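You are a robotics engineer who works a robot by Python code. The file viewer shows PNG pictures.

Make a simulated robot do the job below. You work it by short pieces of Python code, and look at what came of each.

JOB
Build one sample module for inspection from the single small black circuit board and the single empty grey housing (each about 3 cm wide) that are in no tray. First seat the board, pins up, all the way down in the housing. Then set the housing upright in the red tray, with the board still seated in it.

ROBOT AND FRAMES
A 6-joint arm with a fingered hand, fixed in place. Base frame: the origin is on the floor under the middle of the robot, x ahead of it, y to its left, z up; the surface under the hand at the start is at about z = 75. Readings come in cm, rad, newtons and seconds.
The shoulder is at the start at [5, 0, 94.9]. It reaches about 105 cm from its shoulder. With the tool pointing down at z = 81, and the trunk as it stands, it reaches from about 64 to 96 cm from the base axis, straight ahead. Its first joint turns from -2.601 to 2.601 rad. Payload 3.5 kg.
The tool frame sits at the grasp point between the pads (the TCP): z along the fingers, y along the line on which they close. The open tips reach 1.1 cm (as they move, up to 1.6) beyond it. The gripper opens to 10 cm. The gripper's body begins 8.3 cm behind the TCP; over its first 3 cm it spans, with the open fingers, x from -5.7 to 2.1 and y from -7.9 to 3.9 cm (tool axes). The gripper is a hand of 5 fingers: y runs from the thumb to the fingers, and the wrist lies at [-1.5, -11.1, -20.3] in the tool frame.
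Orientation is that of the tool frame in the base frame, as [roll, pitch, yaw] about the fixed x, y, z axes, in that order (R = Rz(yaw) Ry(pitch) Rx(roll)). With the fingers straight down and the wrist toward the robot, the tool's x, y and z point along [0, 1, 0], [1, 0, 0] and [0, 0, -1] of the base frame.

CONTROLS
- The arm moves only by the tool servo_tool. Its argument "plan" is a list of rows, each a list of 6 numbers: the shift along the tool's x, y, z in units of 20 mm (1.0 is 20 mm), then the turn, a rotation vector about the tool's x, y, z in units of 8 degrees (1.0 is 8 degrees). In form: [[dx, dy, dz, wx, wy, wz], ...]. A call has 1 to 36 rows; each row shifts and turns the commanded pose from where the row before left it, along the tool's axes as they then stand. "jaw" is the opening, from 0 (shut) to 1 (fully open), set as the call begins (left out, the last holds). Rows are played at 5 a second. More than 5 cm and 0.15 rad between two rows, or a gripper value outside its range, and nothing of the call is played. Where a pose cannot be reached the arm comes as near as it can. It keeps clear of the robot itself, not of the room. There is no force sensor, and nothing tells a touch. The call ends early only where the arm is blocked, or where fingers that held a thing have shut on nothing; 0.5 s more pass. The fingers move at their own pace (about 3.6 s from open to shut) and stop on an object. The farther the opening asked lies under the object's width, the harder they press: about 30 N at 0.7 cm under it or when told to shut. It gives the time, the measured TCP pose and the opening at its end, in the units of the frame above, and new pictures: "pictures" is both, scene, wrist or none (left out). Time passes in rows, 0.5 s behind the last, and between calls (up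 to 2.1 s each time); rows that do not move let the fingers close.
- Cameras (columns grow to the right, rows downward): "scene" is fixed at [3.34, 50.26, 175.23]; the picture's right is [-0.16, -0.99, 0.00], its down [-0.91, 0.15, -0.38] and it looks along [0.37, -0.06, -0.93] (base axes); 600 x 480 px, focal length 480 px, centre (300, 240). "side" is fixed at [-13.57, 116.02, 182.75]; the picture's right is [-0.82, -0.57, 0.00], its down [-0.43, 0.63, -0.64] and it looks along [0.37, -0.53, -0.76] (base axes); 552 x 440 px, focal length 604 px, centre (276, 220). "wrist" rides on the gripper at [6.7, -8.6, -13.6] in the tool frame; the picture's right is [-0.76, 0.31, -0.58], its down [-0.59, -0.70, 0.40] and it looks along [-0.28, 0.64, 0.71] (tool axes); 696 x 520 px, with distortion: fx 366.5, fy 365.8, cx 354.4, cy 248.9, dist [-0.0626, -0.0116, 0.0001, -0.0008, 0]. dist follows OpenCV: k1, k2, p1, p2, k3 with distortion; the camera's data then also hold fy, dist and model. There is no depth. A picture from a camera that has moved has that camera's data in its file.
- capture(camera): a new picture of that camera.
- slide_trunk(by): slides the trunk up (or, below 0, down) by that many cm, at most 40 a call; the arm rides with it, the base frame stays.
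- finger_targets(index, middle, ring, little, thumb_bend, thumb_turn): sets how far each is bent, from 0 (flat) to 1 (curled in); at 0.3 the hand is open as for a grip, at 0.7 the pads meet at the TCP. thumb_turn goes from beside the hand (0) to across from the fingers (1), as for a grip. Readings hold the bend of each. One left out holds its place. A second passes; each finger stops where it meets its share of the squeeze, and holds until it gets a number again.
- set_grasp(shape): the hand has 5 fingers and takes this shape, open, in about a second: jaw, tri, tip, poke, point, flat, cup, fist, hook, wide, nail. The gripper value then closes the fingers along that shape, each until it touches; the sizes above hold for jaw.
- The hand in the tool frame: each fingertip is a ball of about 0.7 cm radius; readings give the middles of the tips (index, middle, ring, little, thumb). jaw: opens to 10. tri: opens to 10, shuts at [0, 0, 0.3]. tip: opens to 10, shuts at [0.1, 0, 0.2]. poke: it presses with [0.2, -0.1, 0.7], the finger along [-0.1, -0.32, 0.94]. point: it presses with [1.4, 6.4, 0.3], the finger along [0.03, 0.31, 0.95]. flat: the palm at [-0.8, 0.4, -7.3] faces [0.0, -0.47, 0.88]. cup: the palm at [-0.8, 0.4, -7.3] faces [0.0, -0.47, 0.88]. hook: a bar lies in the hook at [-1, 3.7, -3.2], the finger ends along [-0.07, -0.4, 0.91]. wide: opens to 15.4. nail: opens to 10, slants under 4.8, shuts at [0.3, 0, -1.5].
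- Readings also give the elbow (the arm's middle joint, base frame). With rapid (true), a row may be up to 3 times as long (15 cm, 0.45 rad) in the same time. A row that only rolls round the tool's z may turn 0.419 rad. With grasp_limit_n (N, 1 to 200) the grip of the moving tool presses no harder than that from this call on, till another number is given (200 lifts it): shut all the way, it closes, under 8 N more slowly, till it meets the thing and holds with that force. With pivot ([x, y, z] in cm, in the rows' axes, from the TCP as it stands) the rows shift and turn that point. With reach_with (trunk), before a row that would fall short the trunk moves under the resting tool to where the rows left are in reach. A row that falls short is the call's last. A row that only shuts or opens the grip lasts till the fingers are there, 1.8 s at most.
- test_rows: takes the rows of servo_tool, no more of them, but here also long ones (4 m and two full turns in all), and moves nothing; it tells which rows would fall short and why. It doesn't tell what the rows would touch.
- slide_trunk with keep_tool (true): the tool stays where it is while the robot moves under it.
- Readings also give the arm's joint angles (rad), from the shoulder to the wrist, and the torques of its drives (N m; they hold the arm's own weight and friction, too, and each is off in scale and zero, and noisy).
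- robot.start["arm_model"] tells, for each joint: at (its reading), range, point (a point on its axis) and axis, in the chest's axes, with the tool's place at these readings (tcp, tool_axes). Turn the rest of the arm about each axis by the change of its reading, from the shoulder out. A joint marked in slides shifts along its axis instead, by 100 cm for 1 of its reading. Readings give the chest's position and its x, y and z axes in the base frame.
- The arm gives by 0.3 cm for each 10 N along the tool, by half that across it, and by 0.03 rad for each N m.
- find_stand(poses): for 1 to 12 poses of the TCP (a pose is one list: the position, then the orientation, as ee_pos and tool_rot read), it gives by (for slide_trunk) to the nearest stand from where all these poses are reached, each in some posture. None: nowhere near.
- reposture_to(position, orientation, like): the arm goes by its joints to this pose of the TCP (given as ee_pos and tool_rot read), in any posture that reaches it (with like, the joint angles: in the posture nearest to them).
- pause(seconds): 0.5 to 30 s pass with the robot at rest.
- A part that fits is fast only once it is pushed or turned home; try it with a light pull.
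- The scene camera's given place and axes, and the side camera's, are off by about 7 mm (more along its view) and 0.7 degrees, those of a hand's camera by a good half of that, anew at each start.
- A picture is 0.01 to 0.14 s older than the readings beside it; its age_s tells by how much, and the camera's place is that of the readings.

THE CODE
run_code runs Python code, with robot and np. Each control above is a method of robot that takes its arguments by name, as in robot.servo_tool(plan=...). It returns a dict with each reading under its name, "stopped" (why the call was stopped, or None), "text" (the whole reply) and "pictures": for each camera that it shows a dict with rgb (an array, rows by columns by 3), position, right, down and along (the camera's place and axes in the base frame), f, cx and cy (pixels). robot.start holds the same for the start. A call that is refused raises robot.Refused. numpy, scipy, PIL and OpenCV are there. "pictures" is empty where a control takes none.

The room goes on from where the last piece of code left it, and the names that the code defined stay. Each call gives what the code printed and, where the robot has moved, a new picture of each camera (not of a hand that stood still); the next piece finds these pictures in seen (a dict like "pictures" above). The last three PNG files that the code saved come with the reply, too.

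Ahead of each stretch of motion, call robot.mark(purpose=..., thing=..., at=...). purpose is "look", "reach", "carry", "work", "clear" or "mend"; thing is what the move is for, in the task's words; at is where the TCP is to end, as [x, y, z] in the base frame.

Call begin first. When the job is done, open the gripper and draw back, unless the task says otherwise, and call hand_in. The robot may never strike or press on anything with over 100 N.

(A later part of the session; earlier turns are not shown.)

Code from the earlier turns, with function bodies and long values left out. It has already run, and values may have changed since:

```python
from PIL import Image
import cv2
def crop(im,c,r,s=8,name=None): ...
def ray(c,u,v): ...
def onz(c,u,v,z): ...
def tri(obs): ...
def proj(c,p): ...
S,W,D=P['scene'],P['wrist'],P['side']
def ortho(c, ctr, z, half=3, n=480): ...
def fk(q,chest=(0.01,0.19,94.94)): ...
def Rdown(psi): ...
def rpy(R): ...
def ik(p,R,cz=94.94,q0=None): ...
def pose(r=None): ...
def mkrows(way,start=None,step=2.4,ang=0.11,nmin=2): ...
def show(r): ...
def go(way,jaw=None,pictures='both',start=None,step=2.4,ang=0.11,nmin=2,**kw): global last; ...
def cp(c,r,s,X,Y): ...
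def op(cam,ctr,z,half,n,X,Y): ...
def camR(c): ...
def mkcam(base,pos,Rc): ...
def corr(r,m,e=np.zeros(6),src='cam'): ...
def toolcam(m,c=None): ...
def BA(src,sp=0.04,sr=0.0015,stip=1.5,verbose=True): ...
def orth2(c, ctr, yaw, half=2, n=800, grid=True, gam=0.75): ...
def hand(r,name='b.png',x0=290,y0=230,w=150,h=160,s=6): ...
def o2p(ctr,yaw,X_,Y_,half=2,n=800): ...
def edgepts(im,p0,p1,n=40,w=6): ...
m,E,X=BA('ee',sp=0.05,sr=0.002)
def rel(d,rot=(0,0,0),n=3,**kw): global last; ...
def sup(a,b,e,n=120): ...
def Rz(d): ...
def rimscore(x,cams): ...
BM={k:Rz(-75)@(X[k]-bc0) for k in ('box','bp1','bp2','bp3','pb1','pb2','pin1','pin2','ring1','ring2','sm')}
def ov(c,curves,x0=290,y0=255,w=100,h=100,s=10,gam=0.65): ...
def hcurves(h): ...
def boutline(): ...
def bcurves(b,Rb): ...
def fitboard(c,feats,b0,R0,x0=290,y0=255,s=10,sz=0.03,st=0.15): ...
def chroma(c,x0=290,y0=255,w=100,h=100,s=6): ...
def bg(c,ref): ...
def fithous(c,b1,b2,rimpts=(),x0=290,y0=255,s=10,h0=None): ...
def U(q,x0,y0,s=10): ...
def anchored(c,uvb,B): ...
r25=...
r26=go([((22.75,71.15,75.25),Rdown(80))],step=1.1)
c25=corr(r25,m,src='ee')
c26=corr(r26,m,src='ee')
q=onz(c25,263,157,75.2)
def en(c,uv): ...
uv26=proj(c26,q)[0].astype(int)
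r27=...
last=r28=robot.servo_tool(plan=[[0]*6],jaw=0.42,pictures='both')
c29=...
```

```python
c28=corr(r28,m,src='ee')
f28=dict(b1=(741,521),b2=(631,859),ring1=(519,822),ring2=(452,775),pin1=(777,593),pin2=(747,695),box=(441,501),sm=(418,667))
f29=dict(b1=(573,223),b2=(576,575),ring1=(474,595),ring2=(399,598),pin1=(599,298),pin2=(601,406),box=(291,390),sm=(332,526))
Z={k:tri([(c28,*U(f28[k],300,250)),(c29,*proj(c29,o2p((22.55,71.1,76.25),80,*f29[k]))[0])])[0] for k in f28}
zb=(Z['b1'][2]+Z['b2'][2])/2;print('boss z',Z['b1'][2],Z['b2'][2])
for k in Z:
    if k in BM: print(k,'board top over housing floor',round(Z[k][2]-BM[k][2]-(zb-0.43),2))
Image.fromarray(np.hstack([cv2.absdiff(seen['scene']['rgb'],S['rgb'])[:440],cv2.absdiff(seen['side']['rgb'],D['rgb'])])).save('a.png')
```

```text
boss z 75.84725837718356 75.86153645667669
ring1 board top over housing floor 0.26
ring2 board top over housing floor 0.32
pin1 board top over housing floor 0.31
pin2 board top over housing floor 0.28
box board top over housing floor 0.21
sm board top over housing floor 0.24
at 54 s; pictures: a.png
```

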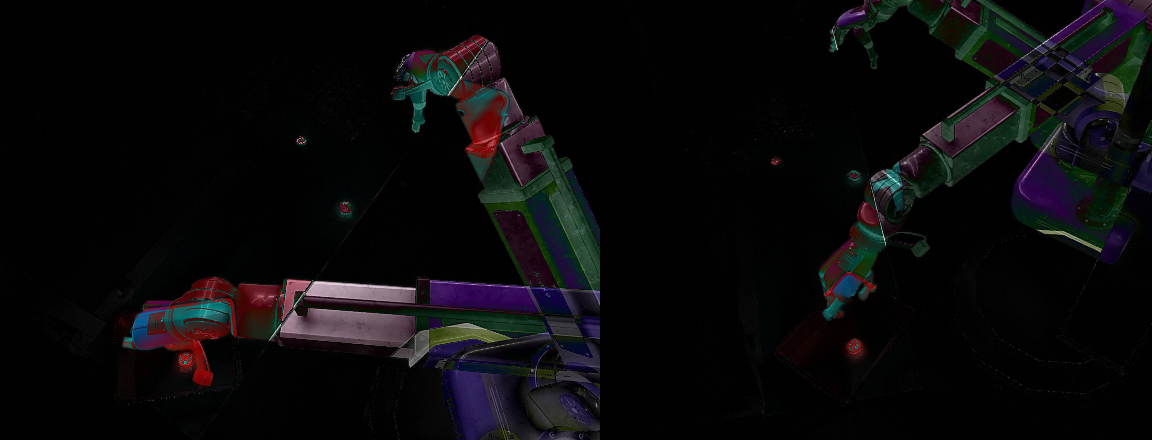

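Request:
hand_in()

```text
Handed in.
```

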